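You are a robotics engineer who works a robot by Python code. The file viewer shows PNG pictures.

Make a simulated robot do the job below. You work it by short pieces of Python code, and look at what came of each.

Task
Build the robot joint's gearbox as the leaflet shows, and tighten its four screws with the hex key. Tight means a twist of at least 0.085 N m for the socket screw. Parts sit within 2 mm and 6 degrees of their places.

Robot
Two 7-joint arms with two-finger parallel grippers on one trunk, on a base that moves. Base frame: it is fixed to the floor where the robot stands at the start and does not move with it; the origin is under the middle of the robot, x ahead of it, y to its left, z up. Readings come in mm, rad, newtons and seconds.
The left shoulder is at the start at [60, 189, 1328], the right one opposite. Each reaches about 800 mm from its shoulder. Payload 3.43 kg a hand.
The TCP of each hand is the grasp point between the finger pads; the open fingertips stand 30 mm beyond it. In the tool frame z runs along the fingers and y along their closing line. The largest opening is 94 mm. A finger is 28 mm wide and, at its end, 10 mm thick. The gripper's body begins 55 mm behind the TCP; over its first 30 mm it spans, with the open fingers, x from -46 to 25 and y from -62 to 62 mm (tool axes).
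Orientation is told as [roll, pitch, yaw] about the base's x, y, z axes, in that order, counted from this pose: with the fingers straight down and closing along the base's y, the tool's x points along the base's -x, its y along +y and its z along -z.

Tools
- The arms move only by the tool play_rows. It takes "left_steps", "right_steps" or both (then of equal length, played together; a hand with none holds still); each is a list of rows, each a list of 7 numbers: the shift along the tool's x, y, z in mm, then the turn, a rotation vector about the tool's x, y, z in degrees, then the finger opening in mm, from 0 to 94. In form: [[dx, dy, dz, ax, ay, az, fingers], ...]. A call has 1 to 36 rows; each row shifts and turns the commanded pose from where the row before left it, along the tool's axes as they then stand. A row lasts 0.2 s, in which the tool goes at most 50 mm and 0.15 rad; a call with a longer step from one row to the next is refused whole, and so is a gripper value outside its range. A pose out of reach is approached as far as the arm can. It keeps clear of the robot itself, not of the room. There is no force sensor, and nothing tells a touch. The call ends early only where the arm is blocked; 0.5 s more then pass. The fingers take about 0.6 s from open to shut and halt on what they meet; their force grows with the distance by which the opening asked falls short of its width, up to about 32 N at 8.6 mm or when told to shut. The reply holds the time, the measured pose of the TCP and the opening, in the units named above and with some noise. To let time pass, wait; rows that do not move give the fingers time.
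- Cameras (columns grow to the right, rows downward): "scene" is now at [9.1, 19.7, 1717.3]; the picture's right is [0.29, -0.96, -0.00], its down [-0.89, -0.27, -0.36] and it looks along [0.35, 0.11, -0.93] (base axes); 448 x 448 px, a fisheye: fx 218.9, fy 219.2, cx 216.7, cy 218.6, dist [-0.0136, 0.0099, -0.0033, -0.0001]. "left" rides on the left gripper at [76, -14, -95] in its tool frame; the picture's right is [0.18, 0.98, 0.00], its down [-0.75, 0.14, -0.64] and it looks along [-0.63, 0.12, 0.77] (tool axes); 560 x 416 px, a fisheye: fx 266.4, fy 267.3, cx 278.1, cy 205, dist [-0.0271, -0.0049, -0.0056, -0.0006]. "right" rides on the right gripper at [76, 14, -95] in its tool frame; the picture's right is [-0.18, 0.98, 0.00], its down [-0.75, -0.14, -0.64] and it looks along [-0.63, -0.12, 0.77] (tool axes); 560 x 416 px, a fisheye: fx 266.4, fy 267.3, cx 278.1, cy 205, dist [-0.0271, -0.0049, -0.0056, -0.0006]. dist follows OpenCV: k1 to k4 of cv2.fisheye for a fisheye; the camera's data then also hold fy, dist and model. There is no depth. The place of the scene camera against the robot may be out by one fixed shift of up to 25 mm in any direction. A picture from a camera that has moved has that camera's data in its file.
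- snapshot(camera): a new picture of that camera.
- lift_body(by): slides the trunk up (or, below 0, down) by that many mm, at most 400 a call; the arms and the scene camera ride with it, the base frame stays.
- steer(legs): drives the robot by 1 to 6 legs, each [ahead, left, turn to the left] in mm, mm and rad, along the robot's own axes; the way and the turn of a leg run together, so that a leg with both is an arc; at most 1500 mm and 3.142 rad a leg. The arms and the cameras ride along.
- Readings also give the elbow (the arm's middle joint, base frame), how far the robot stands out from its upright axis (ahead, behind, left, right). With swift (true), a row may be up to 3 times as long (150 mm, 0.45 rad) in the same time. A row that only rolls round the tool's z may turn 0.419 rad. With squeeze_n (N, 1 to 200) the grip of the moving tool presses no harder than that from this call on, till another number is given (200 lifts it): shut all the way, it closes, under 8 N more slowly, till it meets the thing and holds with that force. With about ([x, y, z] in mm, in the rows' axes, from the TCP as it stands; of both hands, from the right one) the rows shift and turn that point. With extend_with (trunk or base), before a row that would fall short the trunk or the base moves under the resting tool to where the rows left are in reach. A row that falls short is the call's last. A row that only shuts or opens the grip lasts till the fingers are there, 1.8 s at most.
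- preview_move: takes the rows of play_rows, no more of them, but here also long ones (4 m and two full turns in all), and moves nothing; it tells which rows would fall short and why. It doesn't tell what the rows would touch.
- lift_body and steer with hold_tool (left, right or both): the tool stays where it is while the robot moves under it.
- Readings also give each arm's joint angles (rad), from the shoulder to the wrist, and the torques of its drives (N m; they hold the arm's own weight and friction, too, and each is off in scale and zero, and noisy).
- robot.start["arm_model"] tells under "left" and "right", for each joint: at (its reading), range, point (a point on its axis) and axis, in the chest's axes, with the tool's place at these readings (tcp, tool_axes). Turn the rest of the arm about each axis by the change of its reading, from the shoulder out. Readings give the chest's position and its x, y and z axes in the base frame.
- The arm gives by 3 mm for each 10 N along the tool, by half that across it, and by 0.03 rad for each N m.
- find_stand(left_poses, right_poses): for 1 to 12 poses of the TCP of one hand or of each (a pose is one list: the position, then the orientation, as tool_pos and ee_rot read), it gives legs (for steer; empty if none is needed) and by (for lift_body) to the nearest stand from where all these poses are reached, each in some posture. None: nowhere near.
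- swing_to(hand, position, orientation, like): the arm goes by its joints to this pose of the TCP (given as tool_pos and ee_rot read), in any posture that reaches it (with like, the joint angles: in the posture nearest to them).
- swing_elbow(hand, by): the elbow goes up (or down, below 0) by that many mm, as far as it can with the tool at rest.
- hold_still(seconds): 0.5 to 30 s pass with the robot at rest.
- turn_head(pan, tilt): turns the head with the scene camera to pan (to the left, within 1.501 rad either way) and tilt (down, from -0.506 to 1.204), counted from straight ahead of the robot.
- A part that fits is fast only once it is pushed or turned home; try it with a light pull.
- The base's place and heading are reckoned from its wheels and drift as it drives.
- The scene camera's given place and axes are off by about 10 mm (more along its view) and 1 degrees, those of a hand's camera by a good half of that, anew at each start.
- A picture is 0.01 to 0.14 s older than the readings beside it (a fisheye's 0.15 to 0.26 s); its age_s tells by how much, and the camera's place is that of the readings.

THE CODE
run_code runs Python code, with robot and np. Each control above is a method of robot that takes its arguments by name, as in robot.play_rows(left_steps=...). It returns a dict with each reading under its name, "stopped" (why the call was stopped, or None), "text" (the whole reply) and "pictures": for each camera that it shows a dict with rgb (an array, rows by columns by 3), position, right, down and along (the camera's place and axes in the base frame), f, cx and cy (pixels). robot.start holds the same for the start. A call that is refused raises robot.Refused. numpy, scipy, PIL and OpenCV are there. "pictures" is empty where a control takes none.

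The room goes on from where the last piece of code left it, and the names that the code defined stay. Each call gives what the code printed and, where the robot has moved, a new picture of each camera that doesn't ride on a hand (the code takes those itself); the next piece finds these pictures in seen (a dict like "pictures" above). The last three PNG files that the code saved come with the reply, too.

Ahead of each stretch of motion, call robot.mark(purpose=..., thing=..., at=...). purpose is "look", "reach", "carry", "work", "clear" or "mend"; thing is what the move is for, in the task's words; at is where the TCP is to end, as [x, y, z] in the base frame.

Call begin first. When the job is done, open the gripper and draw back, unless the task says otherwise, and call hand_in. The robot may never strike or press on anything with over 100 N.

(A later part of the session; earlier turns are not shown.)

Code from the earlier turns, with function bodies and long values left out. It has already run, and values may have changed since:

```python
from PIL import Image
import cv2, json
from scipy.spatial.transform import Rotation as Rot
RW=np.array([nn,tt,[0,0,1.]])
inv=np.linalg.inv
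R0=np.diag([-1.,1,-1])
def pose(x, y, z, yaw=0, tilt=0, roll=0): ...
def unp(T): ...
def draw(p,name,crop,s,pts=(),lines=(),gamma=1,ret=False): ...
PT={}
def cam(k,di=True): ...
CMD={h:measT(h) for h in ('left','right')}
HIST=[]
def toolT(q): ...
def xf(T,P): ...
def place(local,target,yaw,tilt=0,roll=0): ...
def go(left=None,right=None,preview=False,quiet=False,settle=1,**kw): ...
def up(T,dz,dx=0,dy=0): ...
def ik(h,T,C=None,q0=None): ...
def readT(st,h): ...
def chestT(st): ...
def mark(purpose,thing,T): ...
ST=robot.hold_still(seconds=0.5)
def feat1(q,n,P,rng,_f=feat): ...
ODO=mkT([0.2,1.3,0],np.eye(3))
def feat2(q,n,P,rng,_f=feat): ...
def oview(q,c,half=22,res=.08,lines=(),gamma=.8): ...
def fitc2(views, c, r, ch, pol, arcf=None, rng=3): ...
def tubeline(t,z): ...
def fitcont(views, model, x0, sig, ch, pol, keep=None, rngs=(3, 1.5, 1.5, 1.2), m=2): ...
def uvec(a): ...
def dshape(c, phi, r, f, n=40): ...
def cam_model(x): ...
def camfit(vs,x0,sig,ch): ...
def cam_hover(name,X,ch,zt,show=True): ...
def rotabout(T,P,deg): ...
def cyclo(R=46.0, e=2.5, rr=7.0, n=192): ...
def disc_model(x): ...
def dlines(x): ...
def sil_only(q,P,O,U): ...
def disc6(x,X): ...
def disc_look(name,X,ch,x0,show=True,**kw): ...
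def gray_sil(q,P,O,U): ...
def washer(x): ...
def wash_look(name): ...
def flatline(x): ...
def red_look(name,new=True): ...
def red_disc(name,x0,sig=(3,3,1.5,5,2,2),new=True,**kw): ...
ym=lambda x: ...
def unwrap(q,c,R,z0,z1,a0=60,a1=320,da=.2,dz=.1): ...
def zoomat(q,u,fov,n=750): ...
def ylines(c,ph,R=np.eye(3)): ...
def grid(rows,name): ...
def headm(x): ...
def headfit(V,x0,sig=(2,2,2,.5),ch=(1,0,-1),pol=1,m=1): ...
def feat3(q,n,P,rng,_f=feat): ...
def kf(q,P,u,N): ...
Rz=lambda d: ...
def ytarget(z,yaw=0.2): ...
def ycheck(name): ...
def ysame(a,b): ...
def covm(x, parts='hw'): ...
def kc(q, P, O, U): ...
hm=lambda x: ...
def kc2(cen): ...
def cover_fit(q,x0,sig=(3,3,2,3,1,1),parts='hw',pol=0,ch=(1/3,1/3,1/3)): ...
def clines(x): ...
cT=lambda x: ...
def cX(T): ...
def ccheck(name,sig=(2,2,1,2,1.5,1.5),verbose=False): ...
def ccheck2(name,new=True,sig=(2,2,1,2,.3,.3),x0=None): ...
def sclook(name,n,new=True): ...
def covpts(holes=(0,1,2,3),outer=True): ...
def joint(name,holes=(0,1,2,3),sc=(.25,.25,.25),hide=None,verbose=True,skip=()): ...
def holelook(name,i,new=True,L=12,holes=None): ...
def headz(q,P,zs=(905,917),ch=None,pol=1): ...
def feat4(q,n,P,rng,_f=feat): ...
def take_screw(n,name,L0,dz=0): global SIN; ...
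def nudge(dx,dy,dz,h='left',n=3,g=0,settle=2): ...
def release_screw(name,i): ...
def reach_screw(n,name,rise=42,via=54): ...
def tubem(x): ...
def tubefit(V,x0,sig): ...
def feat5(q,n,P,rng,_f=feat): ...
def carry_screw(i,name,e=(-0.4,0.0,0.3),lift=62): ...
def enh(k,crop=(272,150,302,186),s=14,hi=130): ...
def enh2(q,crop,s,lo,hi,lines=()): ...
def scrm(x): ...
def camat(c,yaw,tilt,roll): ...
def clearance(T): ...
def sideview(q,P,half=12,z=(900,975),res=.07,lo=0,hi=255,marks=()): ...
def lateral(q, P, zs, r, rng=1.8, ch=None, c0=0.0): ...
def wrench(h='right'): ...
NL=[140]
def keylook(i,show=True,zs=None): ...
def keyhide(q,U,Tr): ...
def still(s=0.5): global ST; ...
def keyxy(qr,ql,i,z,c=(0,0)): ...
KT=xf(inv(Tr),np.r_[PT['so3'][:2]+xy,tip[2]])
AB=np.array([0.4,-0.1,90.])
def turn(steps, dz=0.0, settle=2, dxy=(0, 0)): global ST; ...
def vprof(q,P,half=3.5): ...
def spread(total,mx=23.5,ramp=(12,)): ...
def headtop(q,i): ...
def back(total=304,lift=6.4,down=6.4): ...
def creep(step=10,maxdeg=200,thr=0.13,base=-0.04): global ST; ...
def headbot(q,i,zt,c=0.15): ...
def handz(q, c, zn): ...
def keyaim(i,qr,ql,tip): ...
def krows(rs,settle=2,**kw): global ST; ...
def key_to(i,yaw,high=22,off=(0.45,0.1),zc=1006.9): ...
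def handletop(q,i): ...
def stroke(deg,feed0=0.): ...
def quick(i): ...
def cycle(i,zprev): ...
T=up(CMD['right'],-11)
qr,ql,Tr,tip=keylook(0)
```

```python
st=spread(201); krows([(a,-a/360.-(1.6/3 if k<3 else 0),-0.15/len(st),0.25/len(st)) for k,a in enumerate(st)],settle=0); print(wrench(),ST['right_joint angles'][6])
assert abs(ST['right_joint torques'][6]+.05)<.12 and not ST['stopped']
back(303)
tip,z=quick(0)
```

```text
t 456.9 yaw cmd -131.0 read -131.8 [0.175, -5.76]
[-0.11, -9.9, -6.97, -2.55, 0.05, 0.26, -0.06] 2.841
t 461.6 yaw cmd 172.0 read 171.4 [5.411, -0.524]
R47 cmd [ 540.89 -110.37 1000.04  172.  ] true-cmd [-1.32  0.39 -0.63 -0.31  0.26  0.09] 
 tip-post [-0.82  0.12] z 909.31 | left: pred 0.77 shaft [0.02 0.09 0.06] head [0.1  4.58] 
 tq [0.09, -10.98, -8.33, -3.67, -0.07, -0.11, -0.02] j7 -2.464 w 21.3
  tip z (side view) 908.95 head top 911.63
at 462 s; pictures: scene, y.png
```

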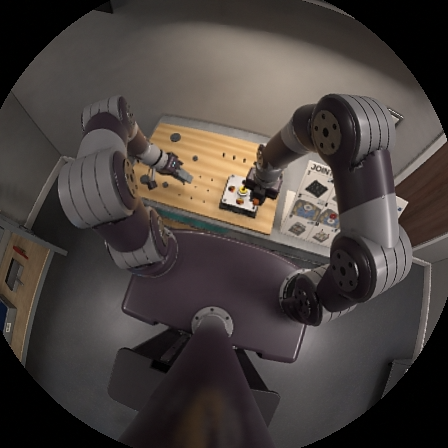

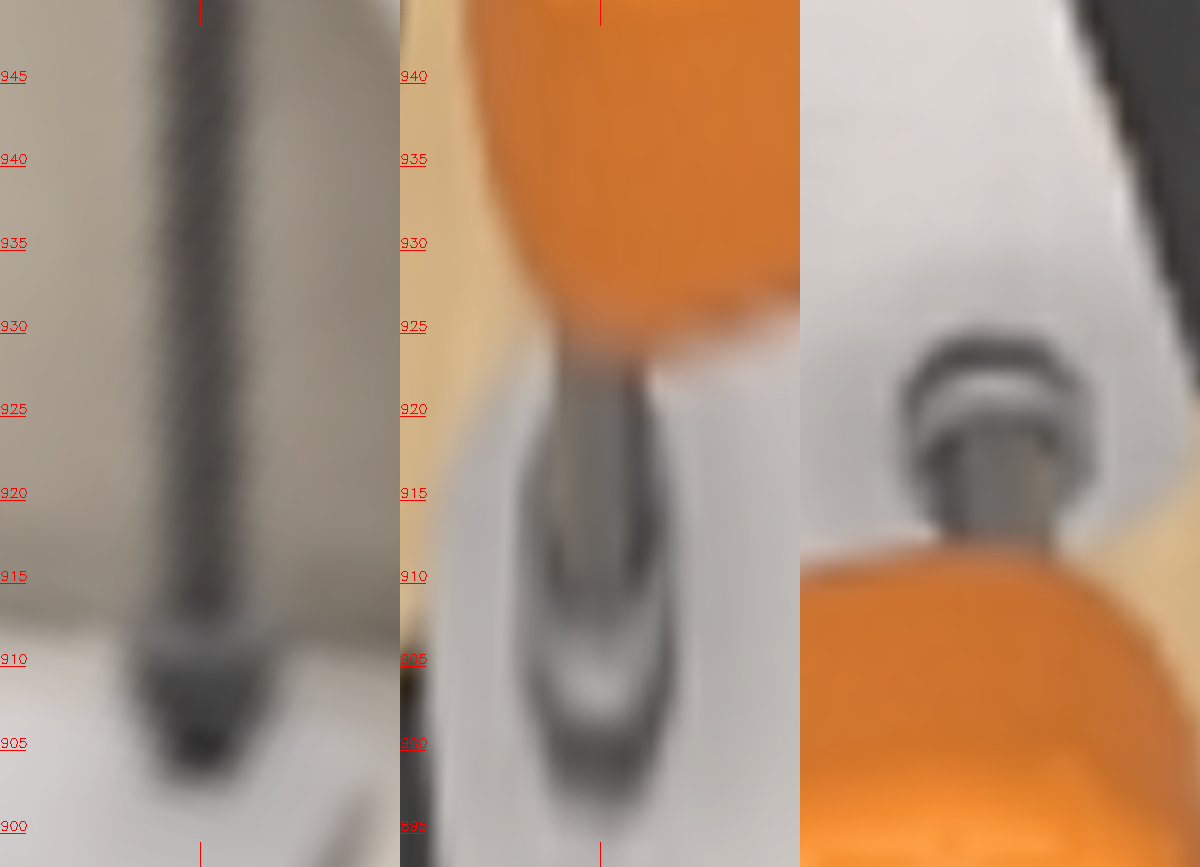

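```python
zz=909.2
for k in range(3): zz=cycle(0,zz)
```

```text
t 464.8 yaw cmd -131.0 read -131.3 [0.175, -5.76]
[-0.04, -9.63, -7.93, -3.29, 0.03, 0.23, -0.04]
t 469.5 yaw cmd 172.0 read 171.8 [5.411, -0.524]
R48 cmd [ 540.89 -110.37  999.2   172.  ] true-cmd [-1.49  0.38  1.86 -0.04  0.11 -0.  ] 
 tip-post [-0.72  0.22] z 910.95 | left: pred 0.66 shaft [0.27 0.31 0.25] head [0.23 4.6 ] 
 tq [0.11, -7.8, -5.6, -2.18, 0.12, 0.04, -0.09] j7 -2.468 w 21.3
  tip z (side view) 911.07 head top 910.69
Traceback (most recent call last):
  File "code220", line 2, in <module>
    for k in range(3): zz=cycle(0,zz)
                          ~~~~~^^^^^^
  File "code207", line 5, in cycle
    assert zz<zprev+.3, 'not in'
           ^^^^^^^^^^^
AssertionError: not in
at 470 s; pictures: scene, y.png
```

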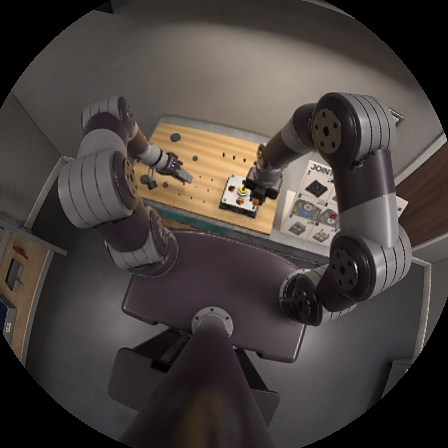

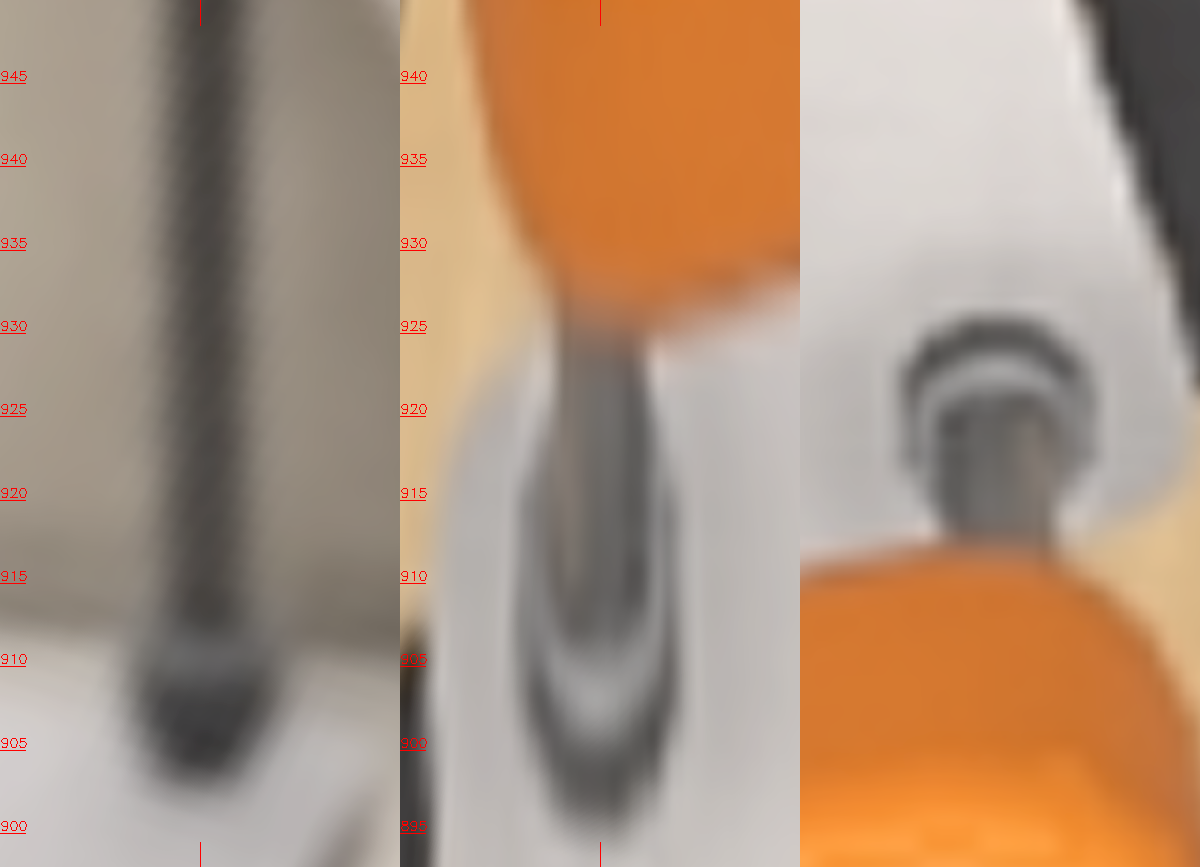

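```python
qr,ql,Tr,tip=keylook(0,show=False); print(keyaim(0,qr,ql,tip))
for n in ['R43','R47','R48']:
    q=cam(n); print(n,unp(toolT(q)))
grid([[draw(cam(n),'r.png',(262,95,305,153),9,gamma=.8,ret=True) for n in ['R43','R47','R48']]],'y.png')
```

```text
R49 cmd [ 540.89 -110.37  999.2   172.  ] true-cmd [-1.5   0.39  1.85 -0.04  0.1  -0.  ] 
 tip-post [-0.72  0.22] z 910.94 | left: pred 0.66 shaft [0.27 0.3  0.25] head [0.24 4.61] 
 tq [0.11, -7.8, -5.6, -2.18, 0.12, 0.04, -0.09] j7 -2.468 w 21.3
  L [[0.27, 0.3, 0.25], [2.36, 2.35, 2.29]] R [[0.11, 0.08], [2.93, 2.79]]
  key [-0.32  0.2 ] pnp [-0.72  0.22] head [-0.23 -0.09] [[0.25 4.64]] [[-0.08, -0.22], [4.89, 5.05]]
(array([-0.32,  0.2 ]), array([-0.23, -0.09]))
R43 [ 539.6  -109.3  1007.25 -170.49    0.07    0.31]
R47 [ 539.57 -109.97  999.42  171.69    0.26    0.09]
R48 [ 539.4  -109.99 1001.06  171.96    0.11   -0.  ]
at 470 s; pictures: y.png
```

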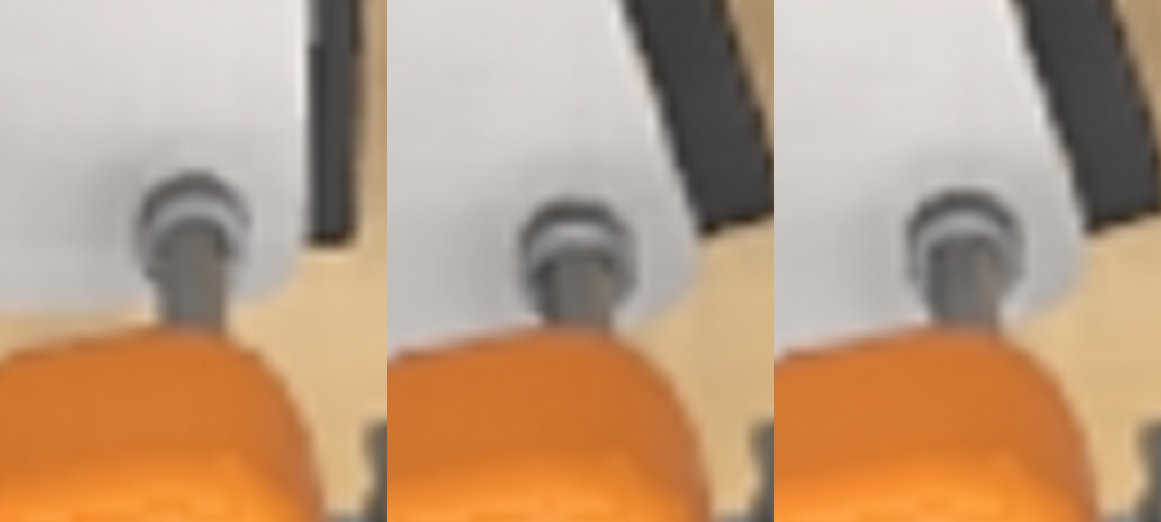

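```python
krows([(6,0.7,0.15,-0.2),(10,0.5,0.1,-0.15),(11,0),(11,0),(11,0),(11,0)],settle=3)
tip,z=quick(0)
```

```text
t 471.4 yaw cmd 112.0 read 111.7 [4.363, -1.571]
R50 cmd [ 541.31 -110.34 1000.4   112.  ] true-cmd [-1.16  1.09  0.05  0.01  0.2   0.14] 
 tip-post [-0.33  0.6 ] z 910.34 | left: pred 0.19 shaft [ 0.   -0.02 -0.07] head [0.09 4.5 ] 
 tq [0.29, -8.1, -5.94, -2.73, -0.11, -0.33, -0.02] j7 -1.426 w 21.3
  tip z (side view) 911.62 head top 910.58
at 471 s; pictures: scene, y.png
```

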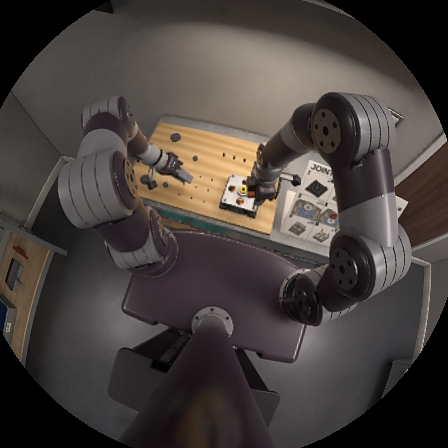

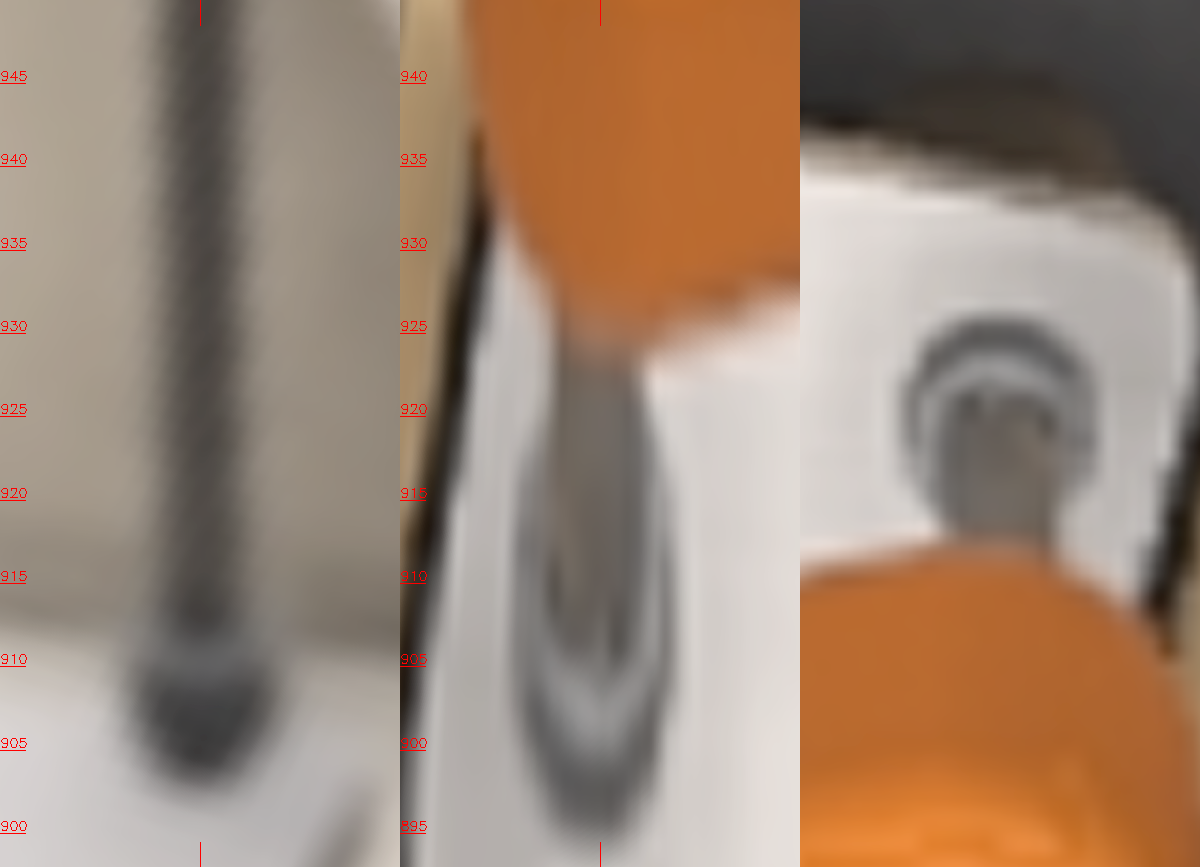

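```python
krows([(8,1.0,0.1,-0.3),(10,0.3,0.05,-0.25),(10,0),(11,0),(11,-.3),(10,-.4)],settle=3)
tip,z=quick(0)
```

```text
t 473.3 yaw cmd 52.0 read 51.3 [3.316, -2.618]
R51 cmd [ 541.87 -110.85 1001.     52.  ] true-cmd [-1.67  0.86 -1.17 -0.2   0.13 -0.04] 
 tip-post [-0.34 -0.33] z 909.72 | left: pred 0.41 shaft [-0.08 -0.1  -0.2 ] head [0.32 4.54] 
 tq [0.41, -11.85, -9.14, -3.6, 0.12, 0.63, -0.1] j7 -0.36 w 21.3
  tip z (side view) 909.25 head top 910.5
at 473 s; pictures: scene, y.png
```

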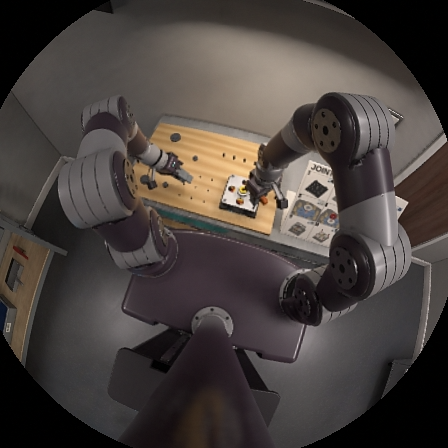

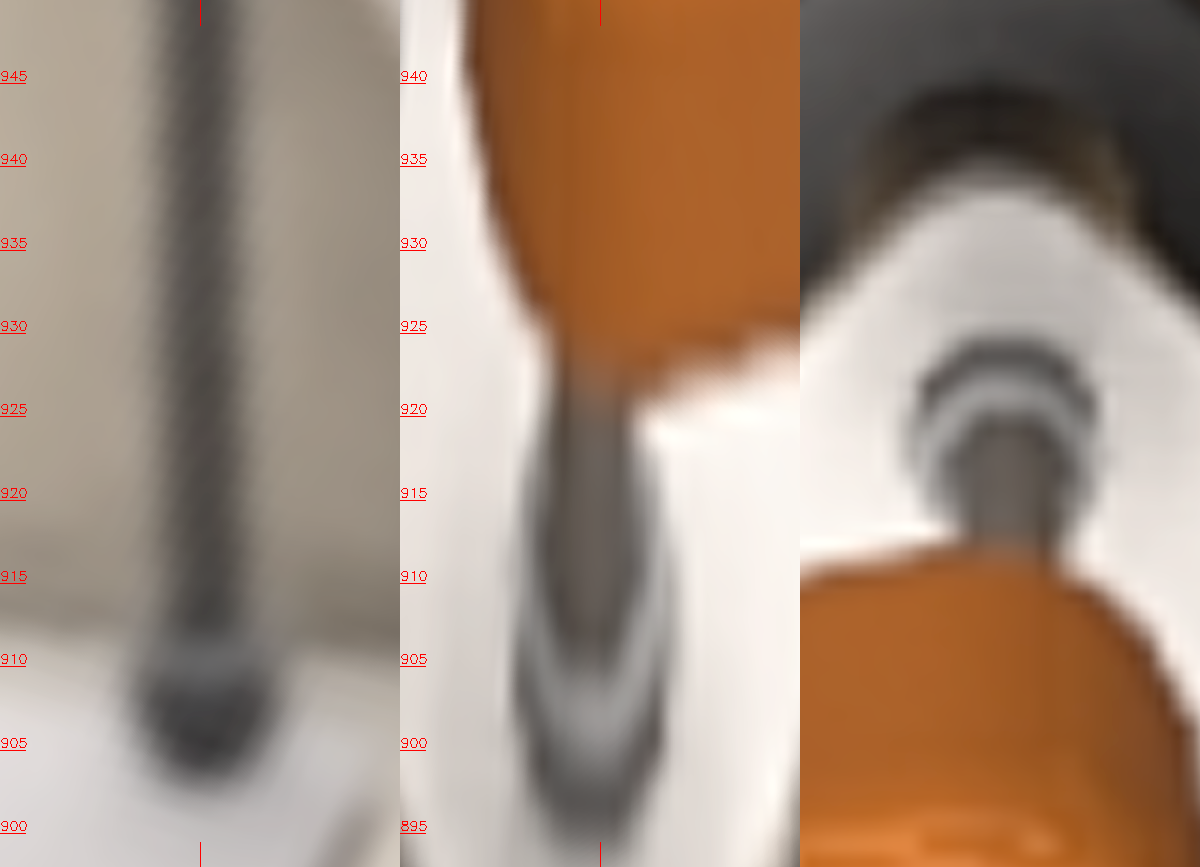

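```python
print(xf(CMD['right'],AB)[:2]-PT['so0'][:2])
st=spread(183); krows([(a,-a/360.-(1.9/3 if k<3 else 0),-0.25/len(st),0.5/len(st)) for k,a in enumerate(st)],settle=0); print(wrench(),ST['right_joint angles'][6])
assert abs(ST['right_joint torques'][6]+.05)<.12 and not ST['stopped']
back(303)
tip,z=quick(0)
```

```text
[ 1.18 -1.15]
t 475.5 yaw cmd -131.0 read -131.6 [0.175, -5.76]
[0.43, -9.55, -7.86, -3.39, -0.2, 0.11, -0.08] 2.803
t 480.1 yaw cmd 172.0 read 171.7 [5.411, -0.524]
R52 cmd [ 541.04 -110.77  998.59  172.  ] true-cmd [-1.84  1.13  1.72 -0.16  0.15  0.16] 
 tip-post [-1.03  0.32] z 910.21 | left: pred 0.94 shaft [0.26 0.29 0.28] head [0.4 4.7] 
 tq [0.12, -8.39, -6.06, -2.7, -0.03, -0.32, -0.03] j7 -2.461 w 21.3
  tip z (side view) 910.25 head top 910.15
at 480 s; pictures: scene, y.png
```

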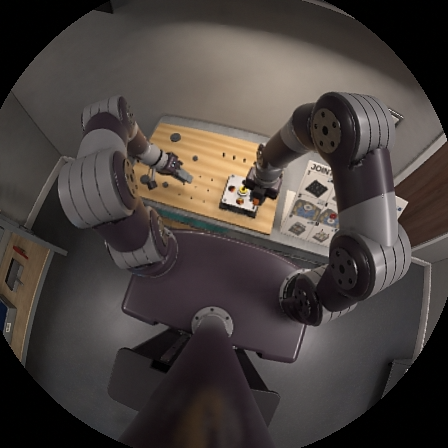

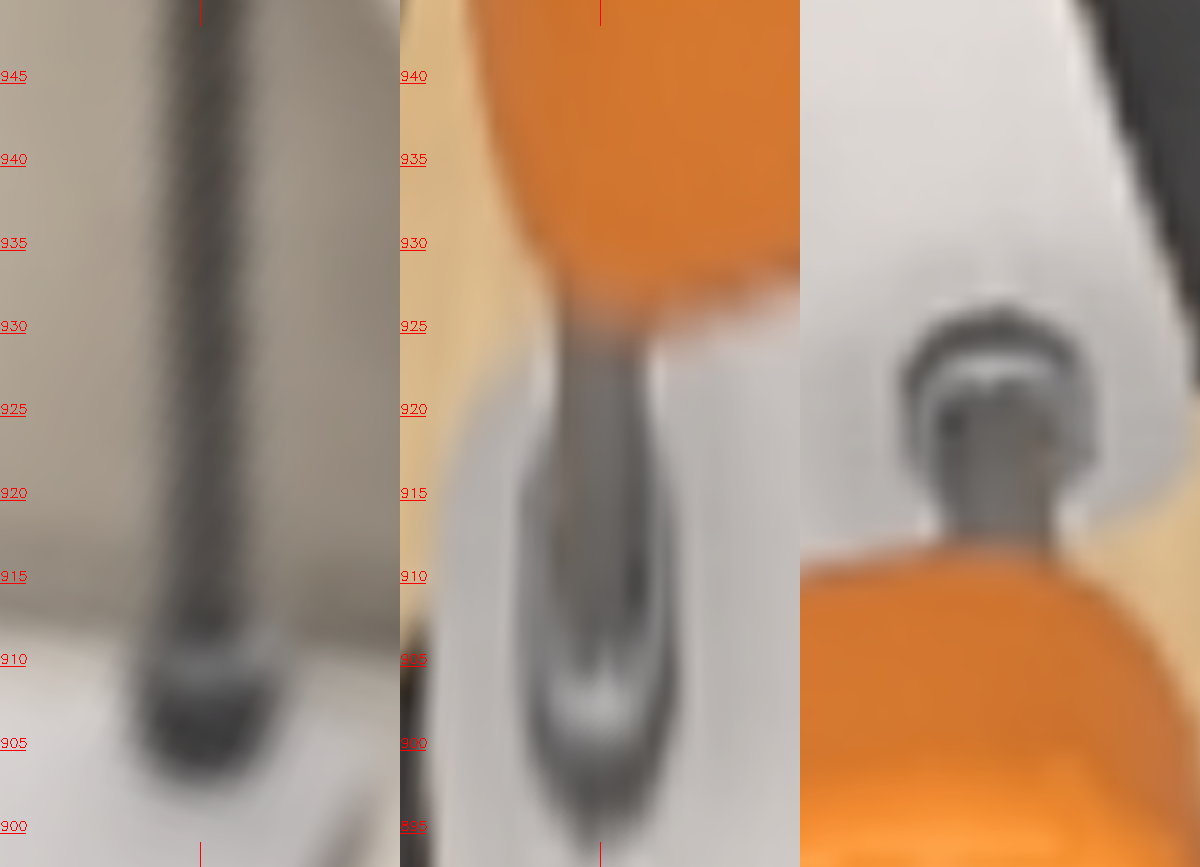

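```python
krows([(0,1.2),(-2,0.9),(-4,0),(-4,0),(-4,0),(0,-.5)],settle=3)
tip,z=quick(0)
```

```text
t 482.0 yaw cmd -174.0 read -174.4 [5.585, -0.175]
R53 cmd [ 541.06 -110.87 1000.19 -174.  ] true-cmd [-1.7   0.96 -2.13 -0.16  0.27  0.11] 
 tip-post [-1.05  0.18] z 907.95 | left: pred 0.98 shaft [0.24 0.25 0.32] head [0.   4.32] 
 tq [0.17, -11.9, -8.56, -3.62, 0.03, -0.01, -0.06] j7 -2.709 w 21.3
  tip z (side view) 907.85 head top 910.2
at 482 s; pictures: scene, y.png
```

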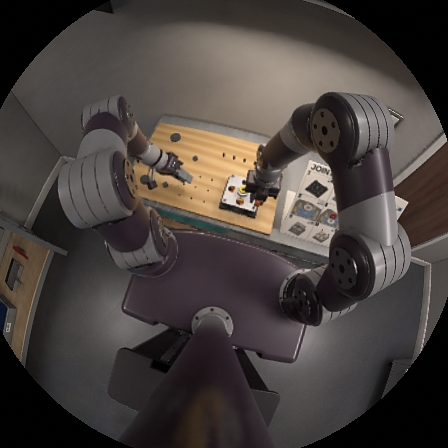

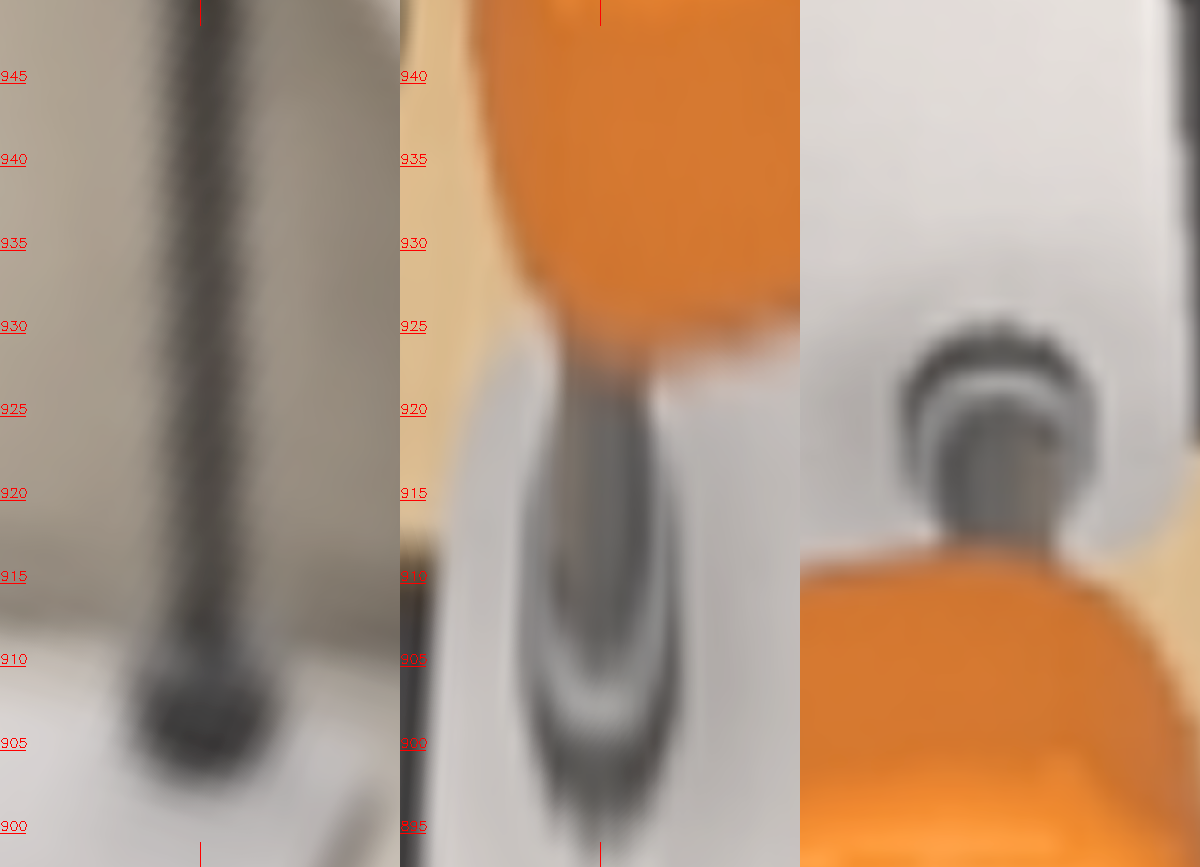

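```python
stroke(320,feed0=0.8); print(wrench(),ST['right_joint angles'][6])
assert abs(ST['right_joint torques'][6]+.05)<.12 and not ST['stopped']
back(309)
tip,z=quick(0); print(headbot(cam('L%d'%(NL[0]-1)),0,910))
```

```text
t 485.4 yaw cmd -134.0 read -134.6 [0.0, -5.76]
[0.58, -10.48, -7.83, -3.38, -0.22, -0.12, -0.03] 2.864
t 490.1 yaw cmd 175.0 read 174.4 [5.411, -0.349]
R54 cmd [ 541.04 -110.79  998.5   175.  ] true-cmd [-1.76  0.77 -1.39 -0.44  0.14  0.07] 
 tip-post [-0.91  0.1 ] z 907.01 | left: pred 0.87 shaft [0.33 0.36 0.41] head [0.2  4.17] 
 tq [0.09, -10.85, -7.86, -2.89, -0.04, 0.31, 0.0] j7 -2.512 w 21.3
  tip z (side view) 907.2 head top 909.08
[904.82, 904.81, 904.86]
at 490 s; pictures: scene, y.png
```

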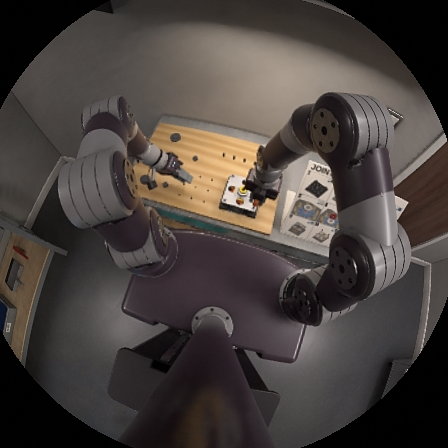

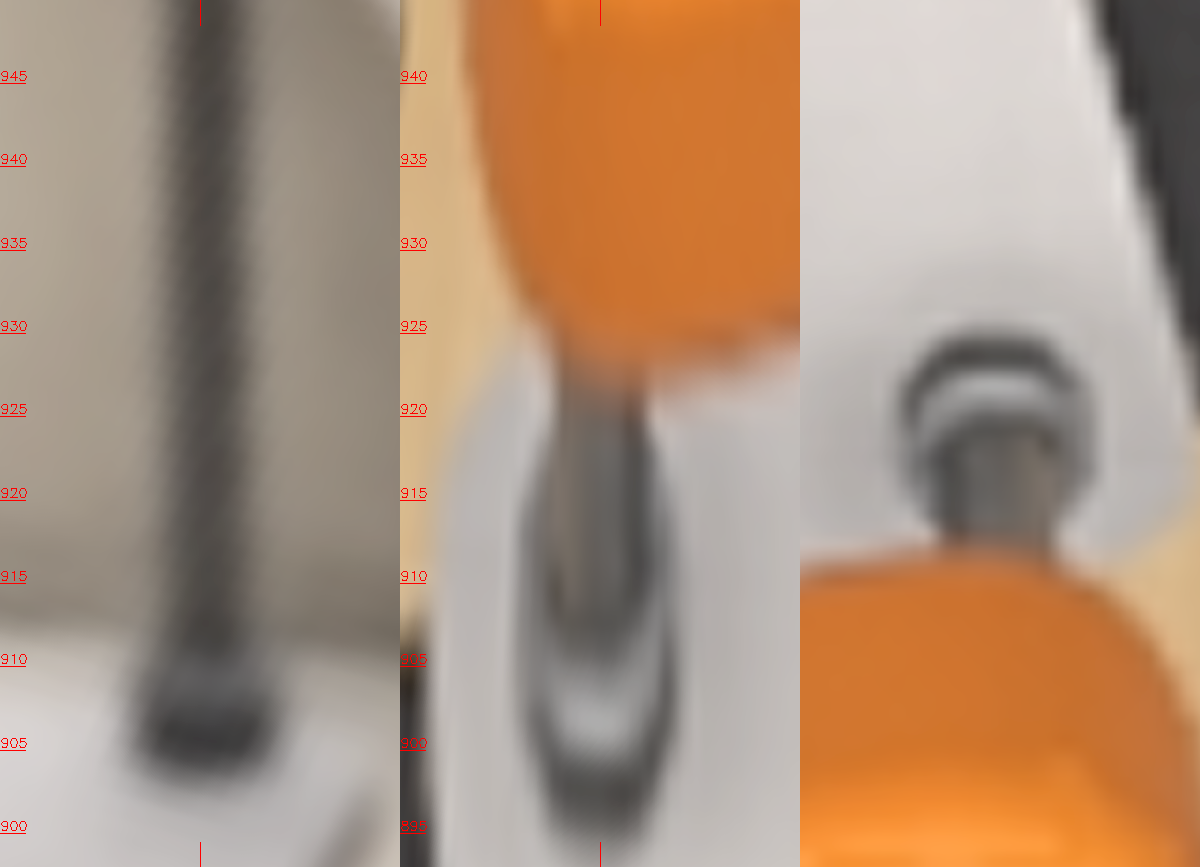

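```python
stroke(200); print(wrench())
if abs(ST['right_joint torques'][6]+.05)<.12: creep(step=15,maxdeg=105,thr=0.16,base=-0.05)
print(wrench(),ST['right_joint angles'][6])
tip,z=quick(0); print(headbot(cam('L%d'%(NL[0]-1)),0,909))
```

```text
t 492.5 yaw cmd -25.0 read -25.4 [1.92, -3.84]
[0.32, -11.17, -7.82, -3.47, -0.17, -0.29, -0.02]
[(15, -0.08, np.float64(-0.5), 21.3), (30, -0.06, np.float64(-0.4), 21.3), (45, 0.0, np.float64(-0.4), 21.3), (60, -0.08, np.float64(-0.4), 21.3), (75, -0.01, np.float64(-0.4), 21.3), (90, -0.02, np.float64(-0.4), 21.3), (105, -0.09, np.float64(-0.6), 21.3)] 496.8
[0.4, -11.43, -8.71, -3.64, 0.13, 0.27, -0.09] 2.827
R55 cmd [ 541.27 -111.1   997.66 -130.  ] true-cmd [-0.51  0.65 -1.38 -0.48  0.05  0.32] 
 tip-post [ 0.79 -0.23] z 906.17 | left: pred -0.72 shaft [ 0.01 -0.06 -0.11] head [-0.03  3.48] 
 tq [0.4, -11.43, -8.71, -3.64, 0.13, 0.27, -0.09] j7 2.827 w 21.3
  tip z (side view) 907.61 head top 908.61
[904.11, 904.24, 903.99]
at 497 s; pictures: scene, y.png
```

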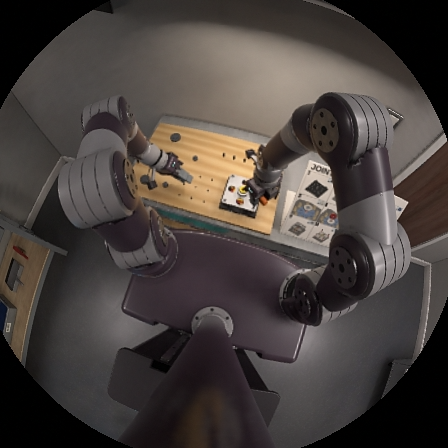

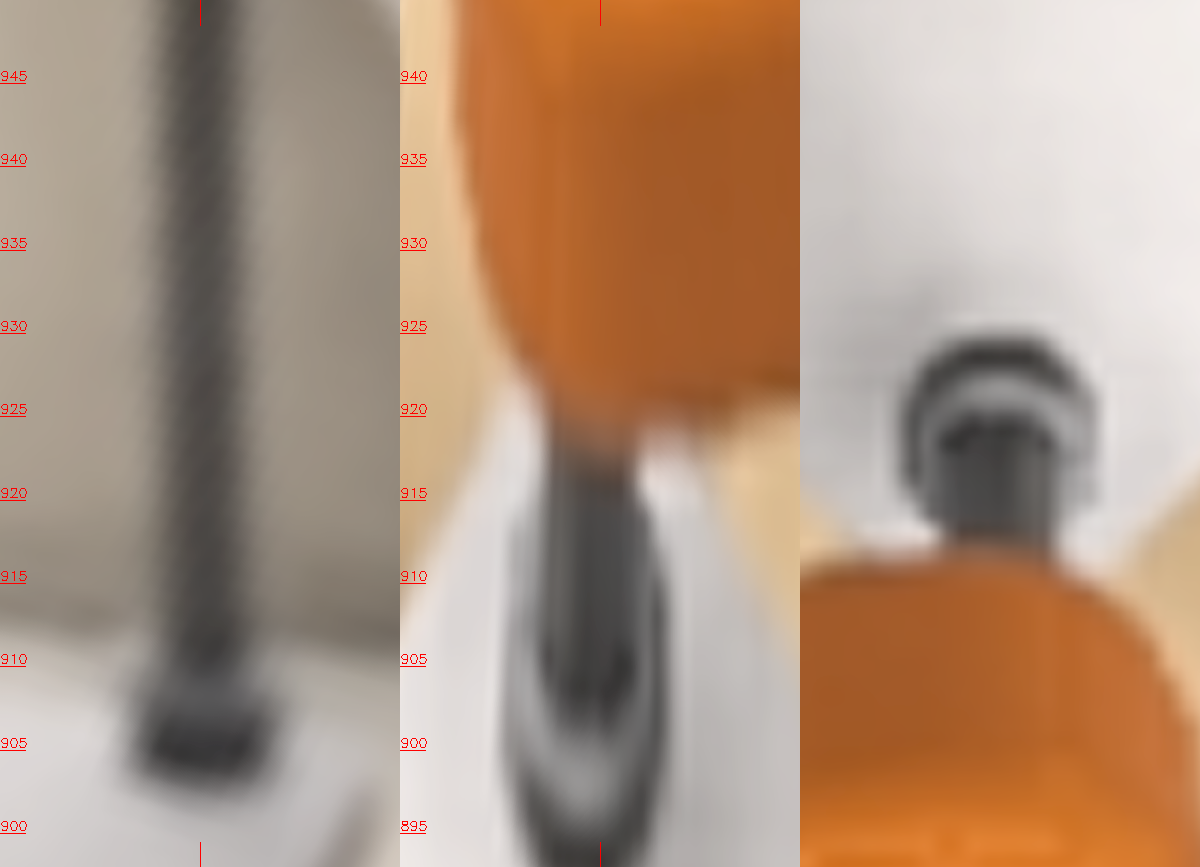

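```python
back(249)
tip,z=quick(0)
assert tip[2]<907.2
creep(step=15,maxdeg=225,thr=0.16,base=-0.05)
print(wrench(),ST['right_joint angles'][6])
tip,z=quick(0); print(headbot(cam('L%d'%(NL[0]-1)),0,909))
```

```text
t 501.0 yaw cmd 119.0 read 118.5 [4.538, -1.396]
R56 cmd [ 541.17 -110.42  997.66  119.  ] true-cmd [-1.38  1.02 -1.21 -0.32 -0.03  0.16] 
 tip-post [-0.51  0.12] z 906.33 | left: pred 0.47 shaft [0.05 0.08 0.02] head [-0.17  3.57] 
 tq [0.13, -11.2, -8.14, -3.26, -0.05, 0.19, -0.02] j7 -1.532 w 21.3
  tip z (side view) 906.75 head top 908.63
[(15, -0.07, np.float64(-0.2), 21.3), (30, -0.12, np.float64(-0.2), 21.3), (45, -0.04, np.float64(-0.1), 21.3), (60, -0.01, np.float64(0.1), 21.3), (75, 0.27, np.float64(0.4), 21.3)] 504.0
[0.39, -10.94, -8.07, -3.73, 0.24, -0.34, 0.27] -0.241
R57 cmd [ 541.67 -110.38  997.45   44.  ] true-cmd [-1.1   1.07 -1.28  1.08 -0.05 -0.  ] 
 tip-post [-0.27  0.2 ] z 906.06 | left: pred 0.22 shaft [ 0.1   0.05 -0.06] head [-0.1   3.95] 
 tq [0.39, -10.94, -8.07, -3.73, 0.24, -0.34, 0.27] j7 -0.241 w 21.3
  tip z (side view) 907.05 head top 908.5
[903.91, 904.04, 903.81]
at 504 s; pictures: scene, y.png
```

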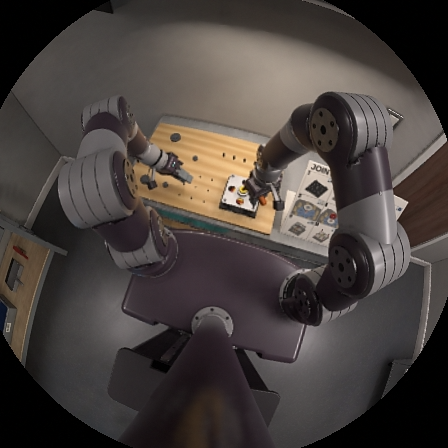

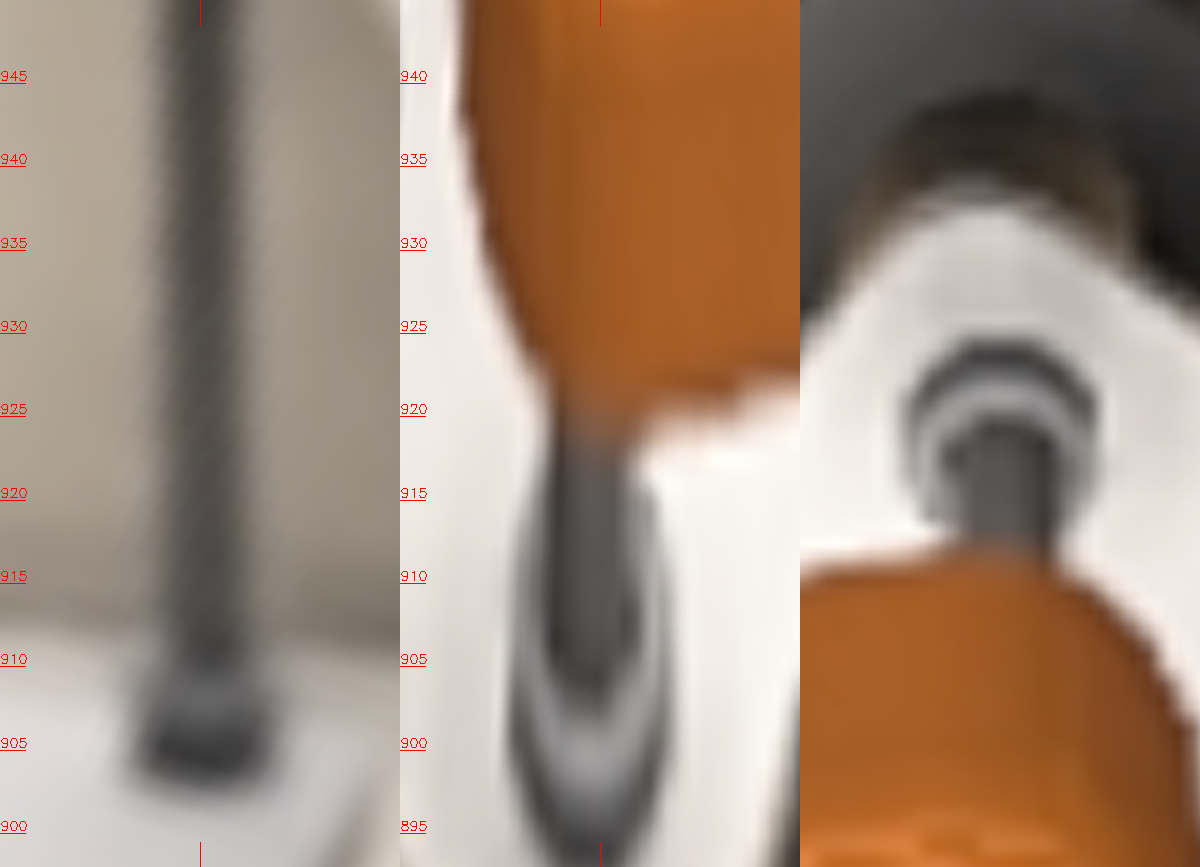

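```python
print(PT)
print([ (s['clock'],s['robot x, y, heading']) for k,s in enumerate(HIST) if k==0 or np.abs(np.array(s['robot x, y, heading'])-HIST[k-1]['robot x, y, heading']).max()>1])
```

```text
{'bc_fr': array([ 878.1 , -198.23,  857.71]), 'bc_nl': array([485.38, 421.31, 857.7 ]), 'bc_nr': array([ 482.7 , -196.41,  857.7 ]), 'pin0': array([ 592.47, -104.38,  892.93]), 'pin1': array([622.05, -93.8 , 892.93]), 'pin2': array([637.91, -66.68, 892.93]), 'pin3': array([632.63, -35.71, 892.93]), 'pin4': array([608.68, -15.38, 892.93]), 'pin5': array([577.26, -15.21, 892.93]), 'pin6': array([553.08, -35.26, 892.93]), 'pin7': array([547.46, -66.17, 892.93]), 'pin8': array([563.01, -93.47, 892.93]), 'rA': array([642.21, 268.8 , 877.85]), 'rB': array([740.65, 186.5 , 877.84]), 'rC': array([820.64, 144.5 , 877.92]), 'rD': array([726.22,  74.56, 877.84]), 'rE': array([696.61,  -0.96, 877.81]), 'rF': array([ 701.95, -121.23,  877.85]), 'rG': array([ 667.73, -149.11,  877.87]), 'spacer': array([509.85,  82.27, 859.45]), 'p01': array([533.86, 121.94, 860.37]), 'p02': array([534.15, 171.96, 860.35]), 'p10': array([583.46,  71.61, 860.37]), 'p11': array([583.76, 121.64, 860.33]), 'p12': array([584.02, 171.69, 860.35]), 'p20': array([633.4 ,  71.32, 860.36]), 'p21': array([633.69, 121.33, 860.38]), 'p22': array([633.93, 171.3 , 860.36]), 'bdh0': array([566.38, 217.11, 862.72]), 'bdh1': array([580.47, 231.8 , 862.55]), 'bdh2': array([579.95, 252.1 , 862.76]), 'bdh3': array([565.31, 266.02, 863.22]), 'shaft': array([592.93, -57.73, 905.6 ]), 'so0': array([ 540.52, -110.07,  898.52]), 'so1': array([ 644.35, -110.66,  898.52]), 'so2': array([644.94,  -6.83, 898.52]), 'so3': array([541.11,  -6.24, 898.52]), 'rI': array([ 864.5 , -110.3 ,  877.85]), 'rH': array([864.7 , -51.6 , 877.85]),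 'yhub': array([823.83,  10.23, 904.71]), 'tube': array([832.8, -99.9, 895.3]), 'sc0': array([762.79, -74.34, 879.7 ]), 'sc1': array([762.97, -29.38, 879.7 ]), 'sc2': array([763.22,  15.57, 879.7 ]), 'sc3': array([763.46,  60.44, 879.7 ]), 'tb3': array([763.46,  60.42, 873.6 ]), 'tb0': array([762.79, -74.5 , 873.6 ]), 'tb1': array([762.97, -29.38, 873.6 ]), 'tb2': array([763.22,  15.57, 873.6 ])}
[(7.3, [227.1, 22.8, -0.316]), (80.2, [166.2, -142.3, -0.314])]
at 504 s; pictures: none, as the robot has not moved
```

```python
Image.fromarray(cv2.resize(seen['scene']['rgb'],None,fx=2.5,fy=2.5,interpolation=cv2.INTER_CUBIC)).save('s.png')
print(robot.start['stands out'], [(s['clock'],s['stands out']) for s in HIST[:3]])
```

```text
(name, skip=(), only=None, verbose=True, T0=None, sr=2.0)
[394.0, 230.0, 273.0, 328.0] [(7.3, [477.0, 250.0, 259.0, 659.0]), (9.0, [482.0, 250.0, 259.0, 660.0]), (10.7, [481.0, 250.0, 259.0, 660.0])]
at 504 s; pictures: s.png
```

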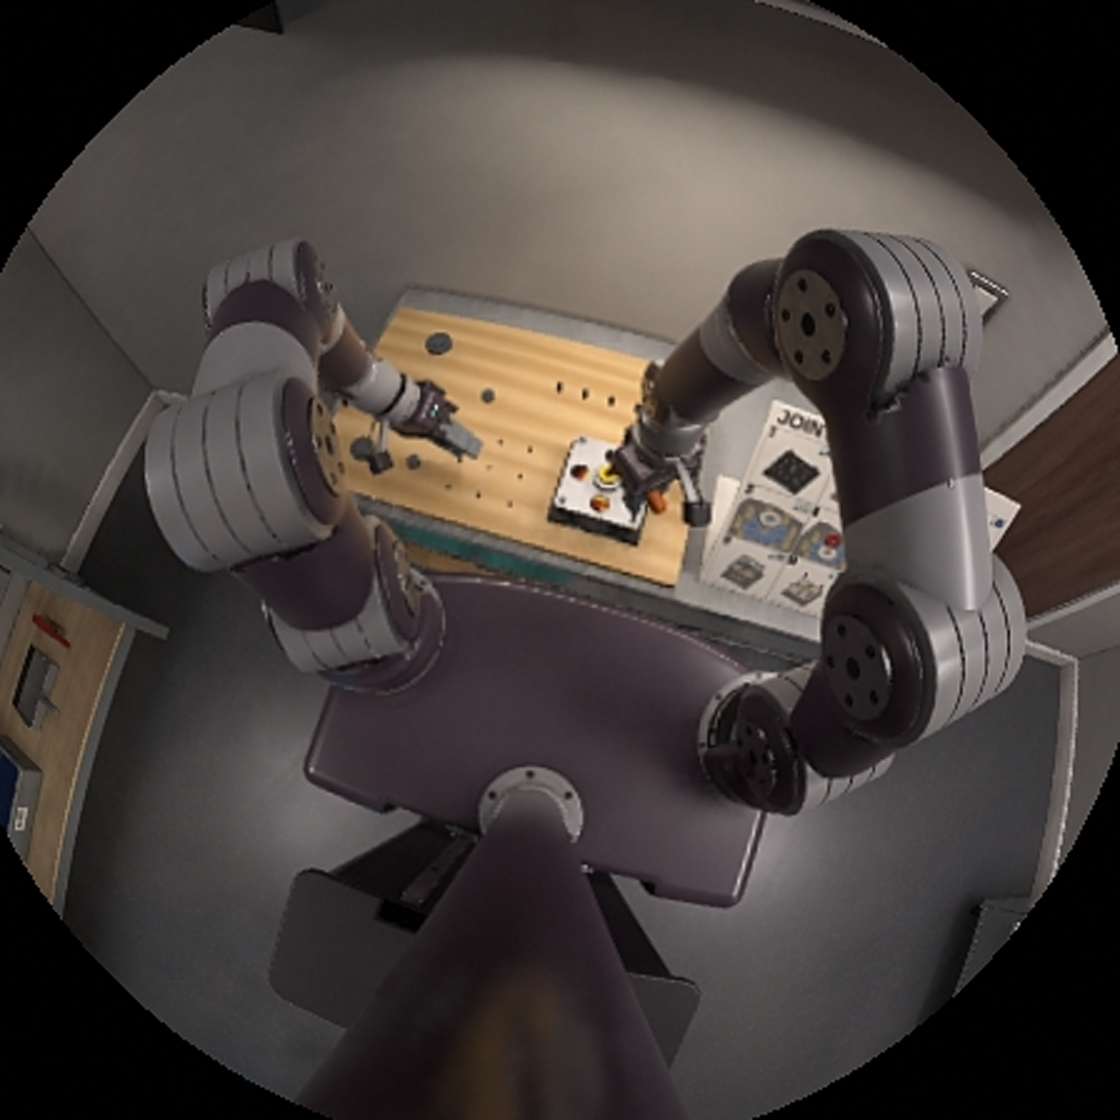

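```python
T0=CMD['right']; u=unp(T0)
T1=pose(u[0],u[1],u[2]+4,u[3]+3); T2=pose(u[0],u[1],u[2]+28,u[3]+5); T3=pose(770,-100.5,1025,90,0,-2.4)
print(T3[:3,2])
TL=pose(535,175,1070,0,5,-10)
WR=[(T1,None,3,2),(T2,None,12,12),(T3,None,35,0)]; WL=[(TL,None,20,0)]
r=go(left=WL,right=WR,preview=True)
C=chestT(ST).copy(); C[1,3]+=175
for z,n,ro in [(990,829.,-2.4),(950,830.,-2.4),(990,830,-1.8),(950,830.5,-1.8),(990,832.8,0)]:
    q,e=ik('right',pose(n+1.5,-100.5,z,90,0,ro),C=C); print(z,ro,q.round(2),e.round(2))
```

```text
[ 0.04 -0.   -1.  ]
12 rows: every row is in reach
990 -2.4 [ 0.    1.27 -0.21  1.09  0.    0.95 -1.58] [-0.02  5.12  1.36  2.04  0.01  0.  ]
950 -2.4 [ 0.    1.26  0.04  0.85  0.    0.95 -1.58] [-0.  0. -0.  0.  0.  0.]
990 -1.8 [ 0.    1.27 -0.21  1.11  0.    0.95 -1.58] [-0.04  9.28  2.6   3.72  0.02  0.  ]
950 -1.8 [ 0.    1.38 -0.21  0.99  0.    0.95 -1.58] [-0.01  1.54  0.24  0.57  0.    0.  ]
990 0 [ 0.    1.26 -0.21  1.14  0.    0.95 -1.58] [-0.1  21.44  6.94  8.81  0.05  0.  ]
at 504 s; pictures: scene
```

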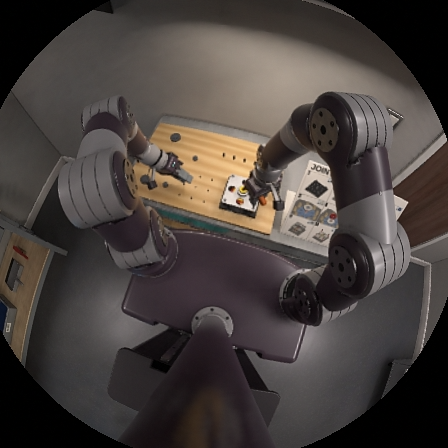

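```python
def minlean(z,dz,dn=0,dt=175):
    C=chestT(ST).copy(); C[1,3]+=dt; C[2,3]+=dz; C[0,3]+=dn
    for ro in np.arange(0,8,.2):
        T=place(KT,[834.3,-100.5,z],90,0,-ro)
        q,e=ik('right',T,C=C,q0=np.array([0,1.2,0.04,.9,0,.9,-1.58]))
        if np.abs(e).max()<.1: return round(ro,1)
for dz in [0,30,60,90,120,160,200]:
    print(dz,[minlean(z,dz) for z in (903,893,875,858)])
def b(T): 
    Tb=inv(ODO)@T; return [*(RW.T@Tb[:3,3]).round(1).tolist(),*Rot.from_matrix(RW.T@Tb[:3,:3]@R0.T).as_euler('xyz').round(4).tolist()]
r=robot.find_stand(right_poses=[b(place(KT,[834.3,-100.5,z],90,0,0)) for z in (903,858)]); print(r['text'])
```

```text
0 [np.float64(3.4), np.float64(3.0), np.float64(2.4), np.float64(2.0)]
30 [np.float64(2.4), np.float64(2.0), np.float64(1.8), np.float64(1.4)]
60 [np.float64(1.6), np.float64(1.6), np.float64(1.4), np.float64(1.2)]
90 [np.float64(1.4), np.float64(1.2), np.float64(1.2), np.float64(1.4)]
120 [np.float64(1.2), np.float64(1.4), np.float64(1.6), np.float64(2.0)]
160 [np.float64(2.0), np.float64(2.2), np.float64(3.0), np.float64(4.0)]
200 [np.float64(3.6), np.float64(4.4), np.float64(6.0), np.float64(7.6)]
legs: [[0.0, 0.0, 1.571]]
by: 0.0
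at 504 s; pictures: scene
```

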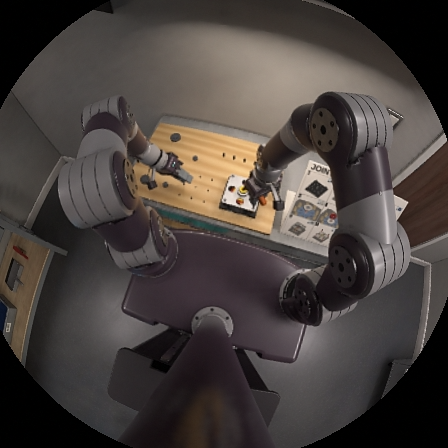

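```python
T3=pose(765,-100.5,1022,90,0,-2.0); TL=pose(535,175,1010,0,5,-10)
WR=[(T1,None,3,2),(T2,None,12,12),(T3,None,35,0)]; WL=[(TL,None,20,0)]
mark('carry','hex key back to its tube',pose(831,-100.5,949,90))
go(left=WL,right=WR,settle=0)
assert not ST['stopped']
R_before=readT(ST,'right'); L_before=readT(ST,'left')
ST=robot.lift_body(by=70,hold_tool='right'); HIST.append(ST); print(ST['text'][:300])
assert not ST['stopped']
ST=robot.steer(legs=[[0,175,0]],hold_tool='right'); HIST.append(ST); print(ST['text'])
```

```text
left 11 rows t 506.6 cmd [ 535.  175. 1010.   -0.    5.  -10.] err [ 0.21 -0.76  0.29  0.05  0.36 -0.41] w 22.9
right 11 rows t 506.6 cmd [ 765.  -100.5 1022.    90.    -0.    -2. ] err [-1.73 -3.3  -4.43 -0.44  0.02  0.2 ] w 21.3
clock: 508.4
left_tool_pos: [562.9, -0.8, 1079.6]
left_ee_rot: [-0.182, -0.094, -0.311]
left_gripper_width: 22.9
left_joint angles: [0.408, -0.208, 1.134, 1.735, 0.431, 0.503, -0.789]
left_joint torques: [0.21, -6.38, -8.41, -2.94, 0.19, 0.07, 0.02]
left_elbow: [401.1, 25.0, 1504.8]
right_tool_pos: 
clock: 512.4
left_tool_pos: [615.3, 163.2, 1079.0]
left_ee_rot: [-0.181, -0.095, -0.31]
left_gripper_width: 22.9
left_joint angles: [0.408, -0.208, 1.134, 1.735, 0.431, 0.503, -0.789]
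left_joint torques: [0.25, -6.04, -8.2, -3.01, 0.19, 0.02, 0.0]
left_elbow: [453.2, 192.0, 1505.2]
right_tool_pos: [693.2, -338.5, 1016.7]
right_ee_rot: [-0.029, 0.001, 1.254]
right_gripper_width: 21.3
right_joint angles: [0.007, 0.888, 0.351, 1.166, -0.002, 0.705, -1.578]
right_joint torques: [-0.34, -21.79, -13.27, -6.86, 0.03, 0.11, 0.0]
right_elbow: [489.4, -270.5, 1400.6]
trunk travel left (down, up): [-854.0, 136.0]
robot x, y, heading: [222.2, 18.1, -0.318]
stands out: [606.0, 248.0, 353.0, 296.0]
chest position: [224.7, 18.5, 1282.9]
chest axes: [[0.9499, -0.3125, -0.0017], [0.3125, 0.9499, -0.0004], [0.0018, -0.0002, 1.0]]
head pan, tilt: [0.297, 1.201]
at 512 s; pictures: scene
```

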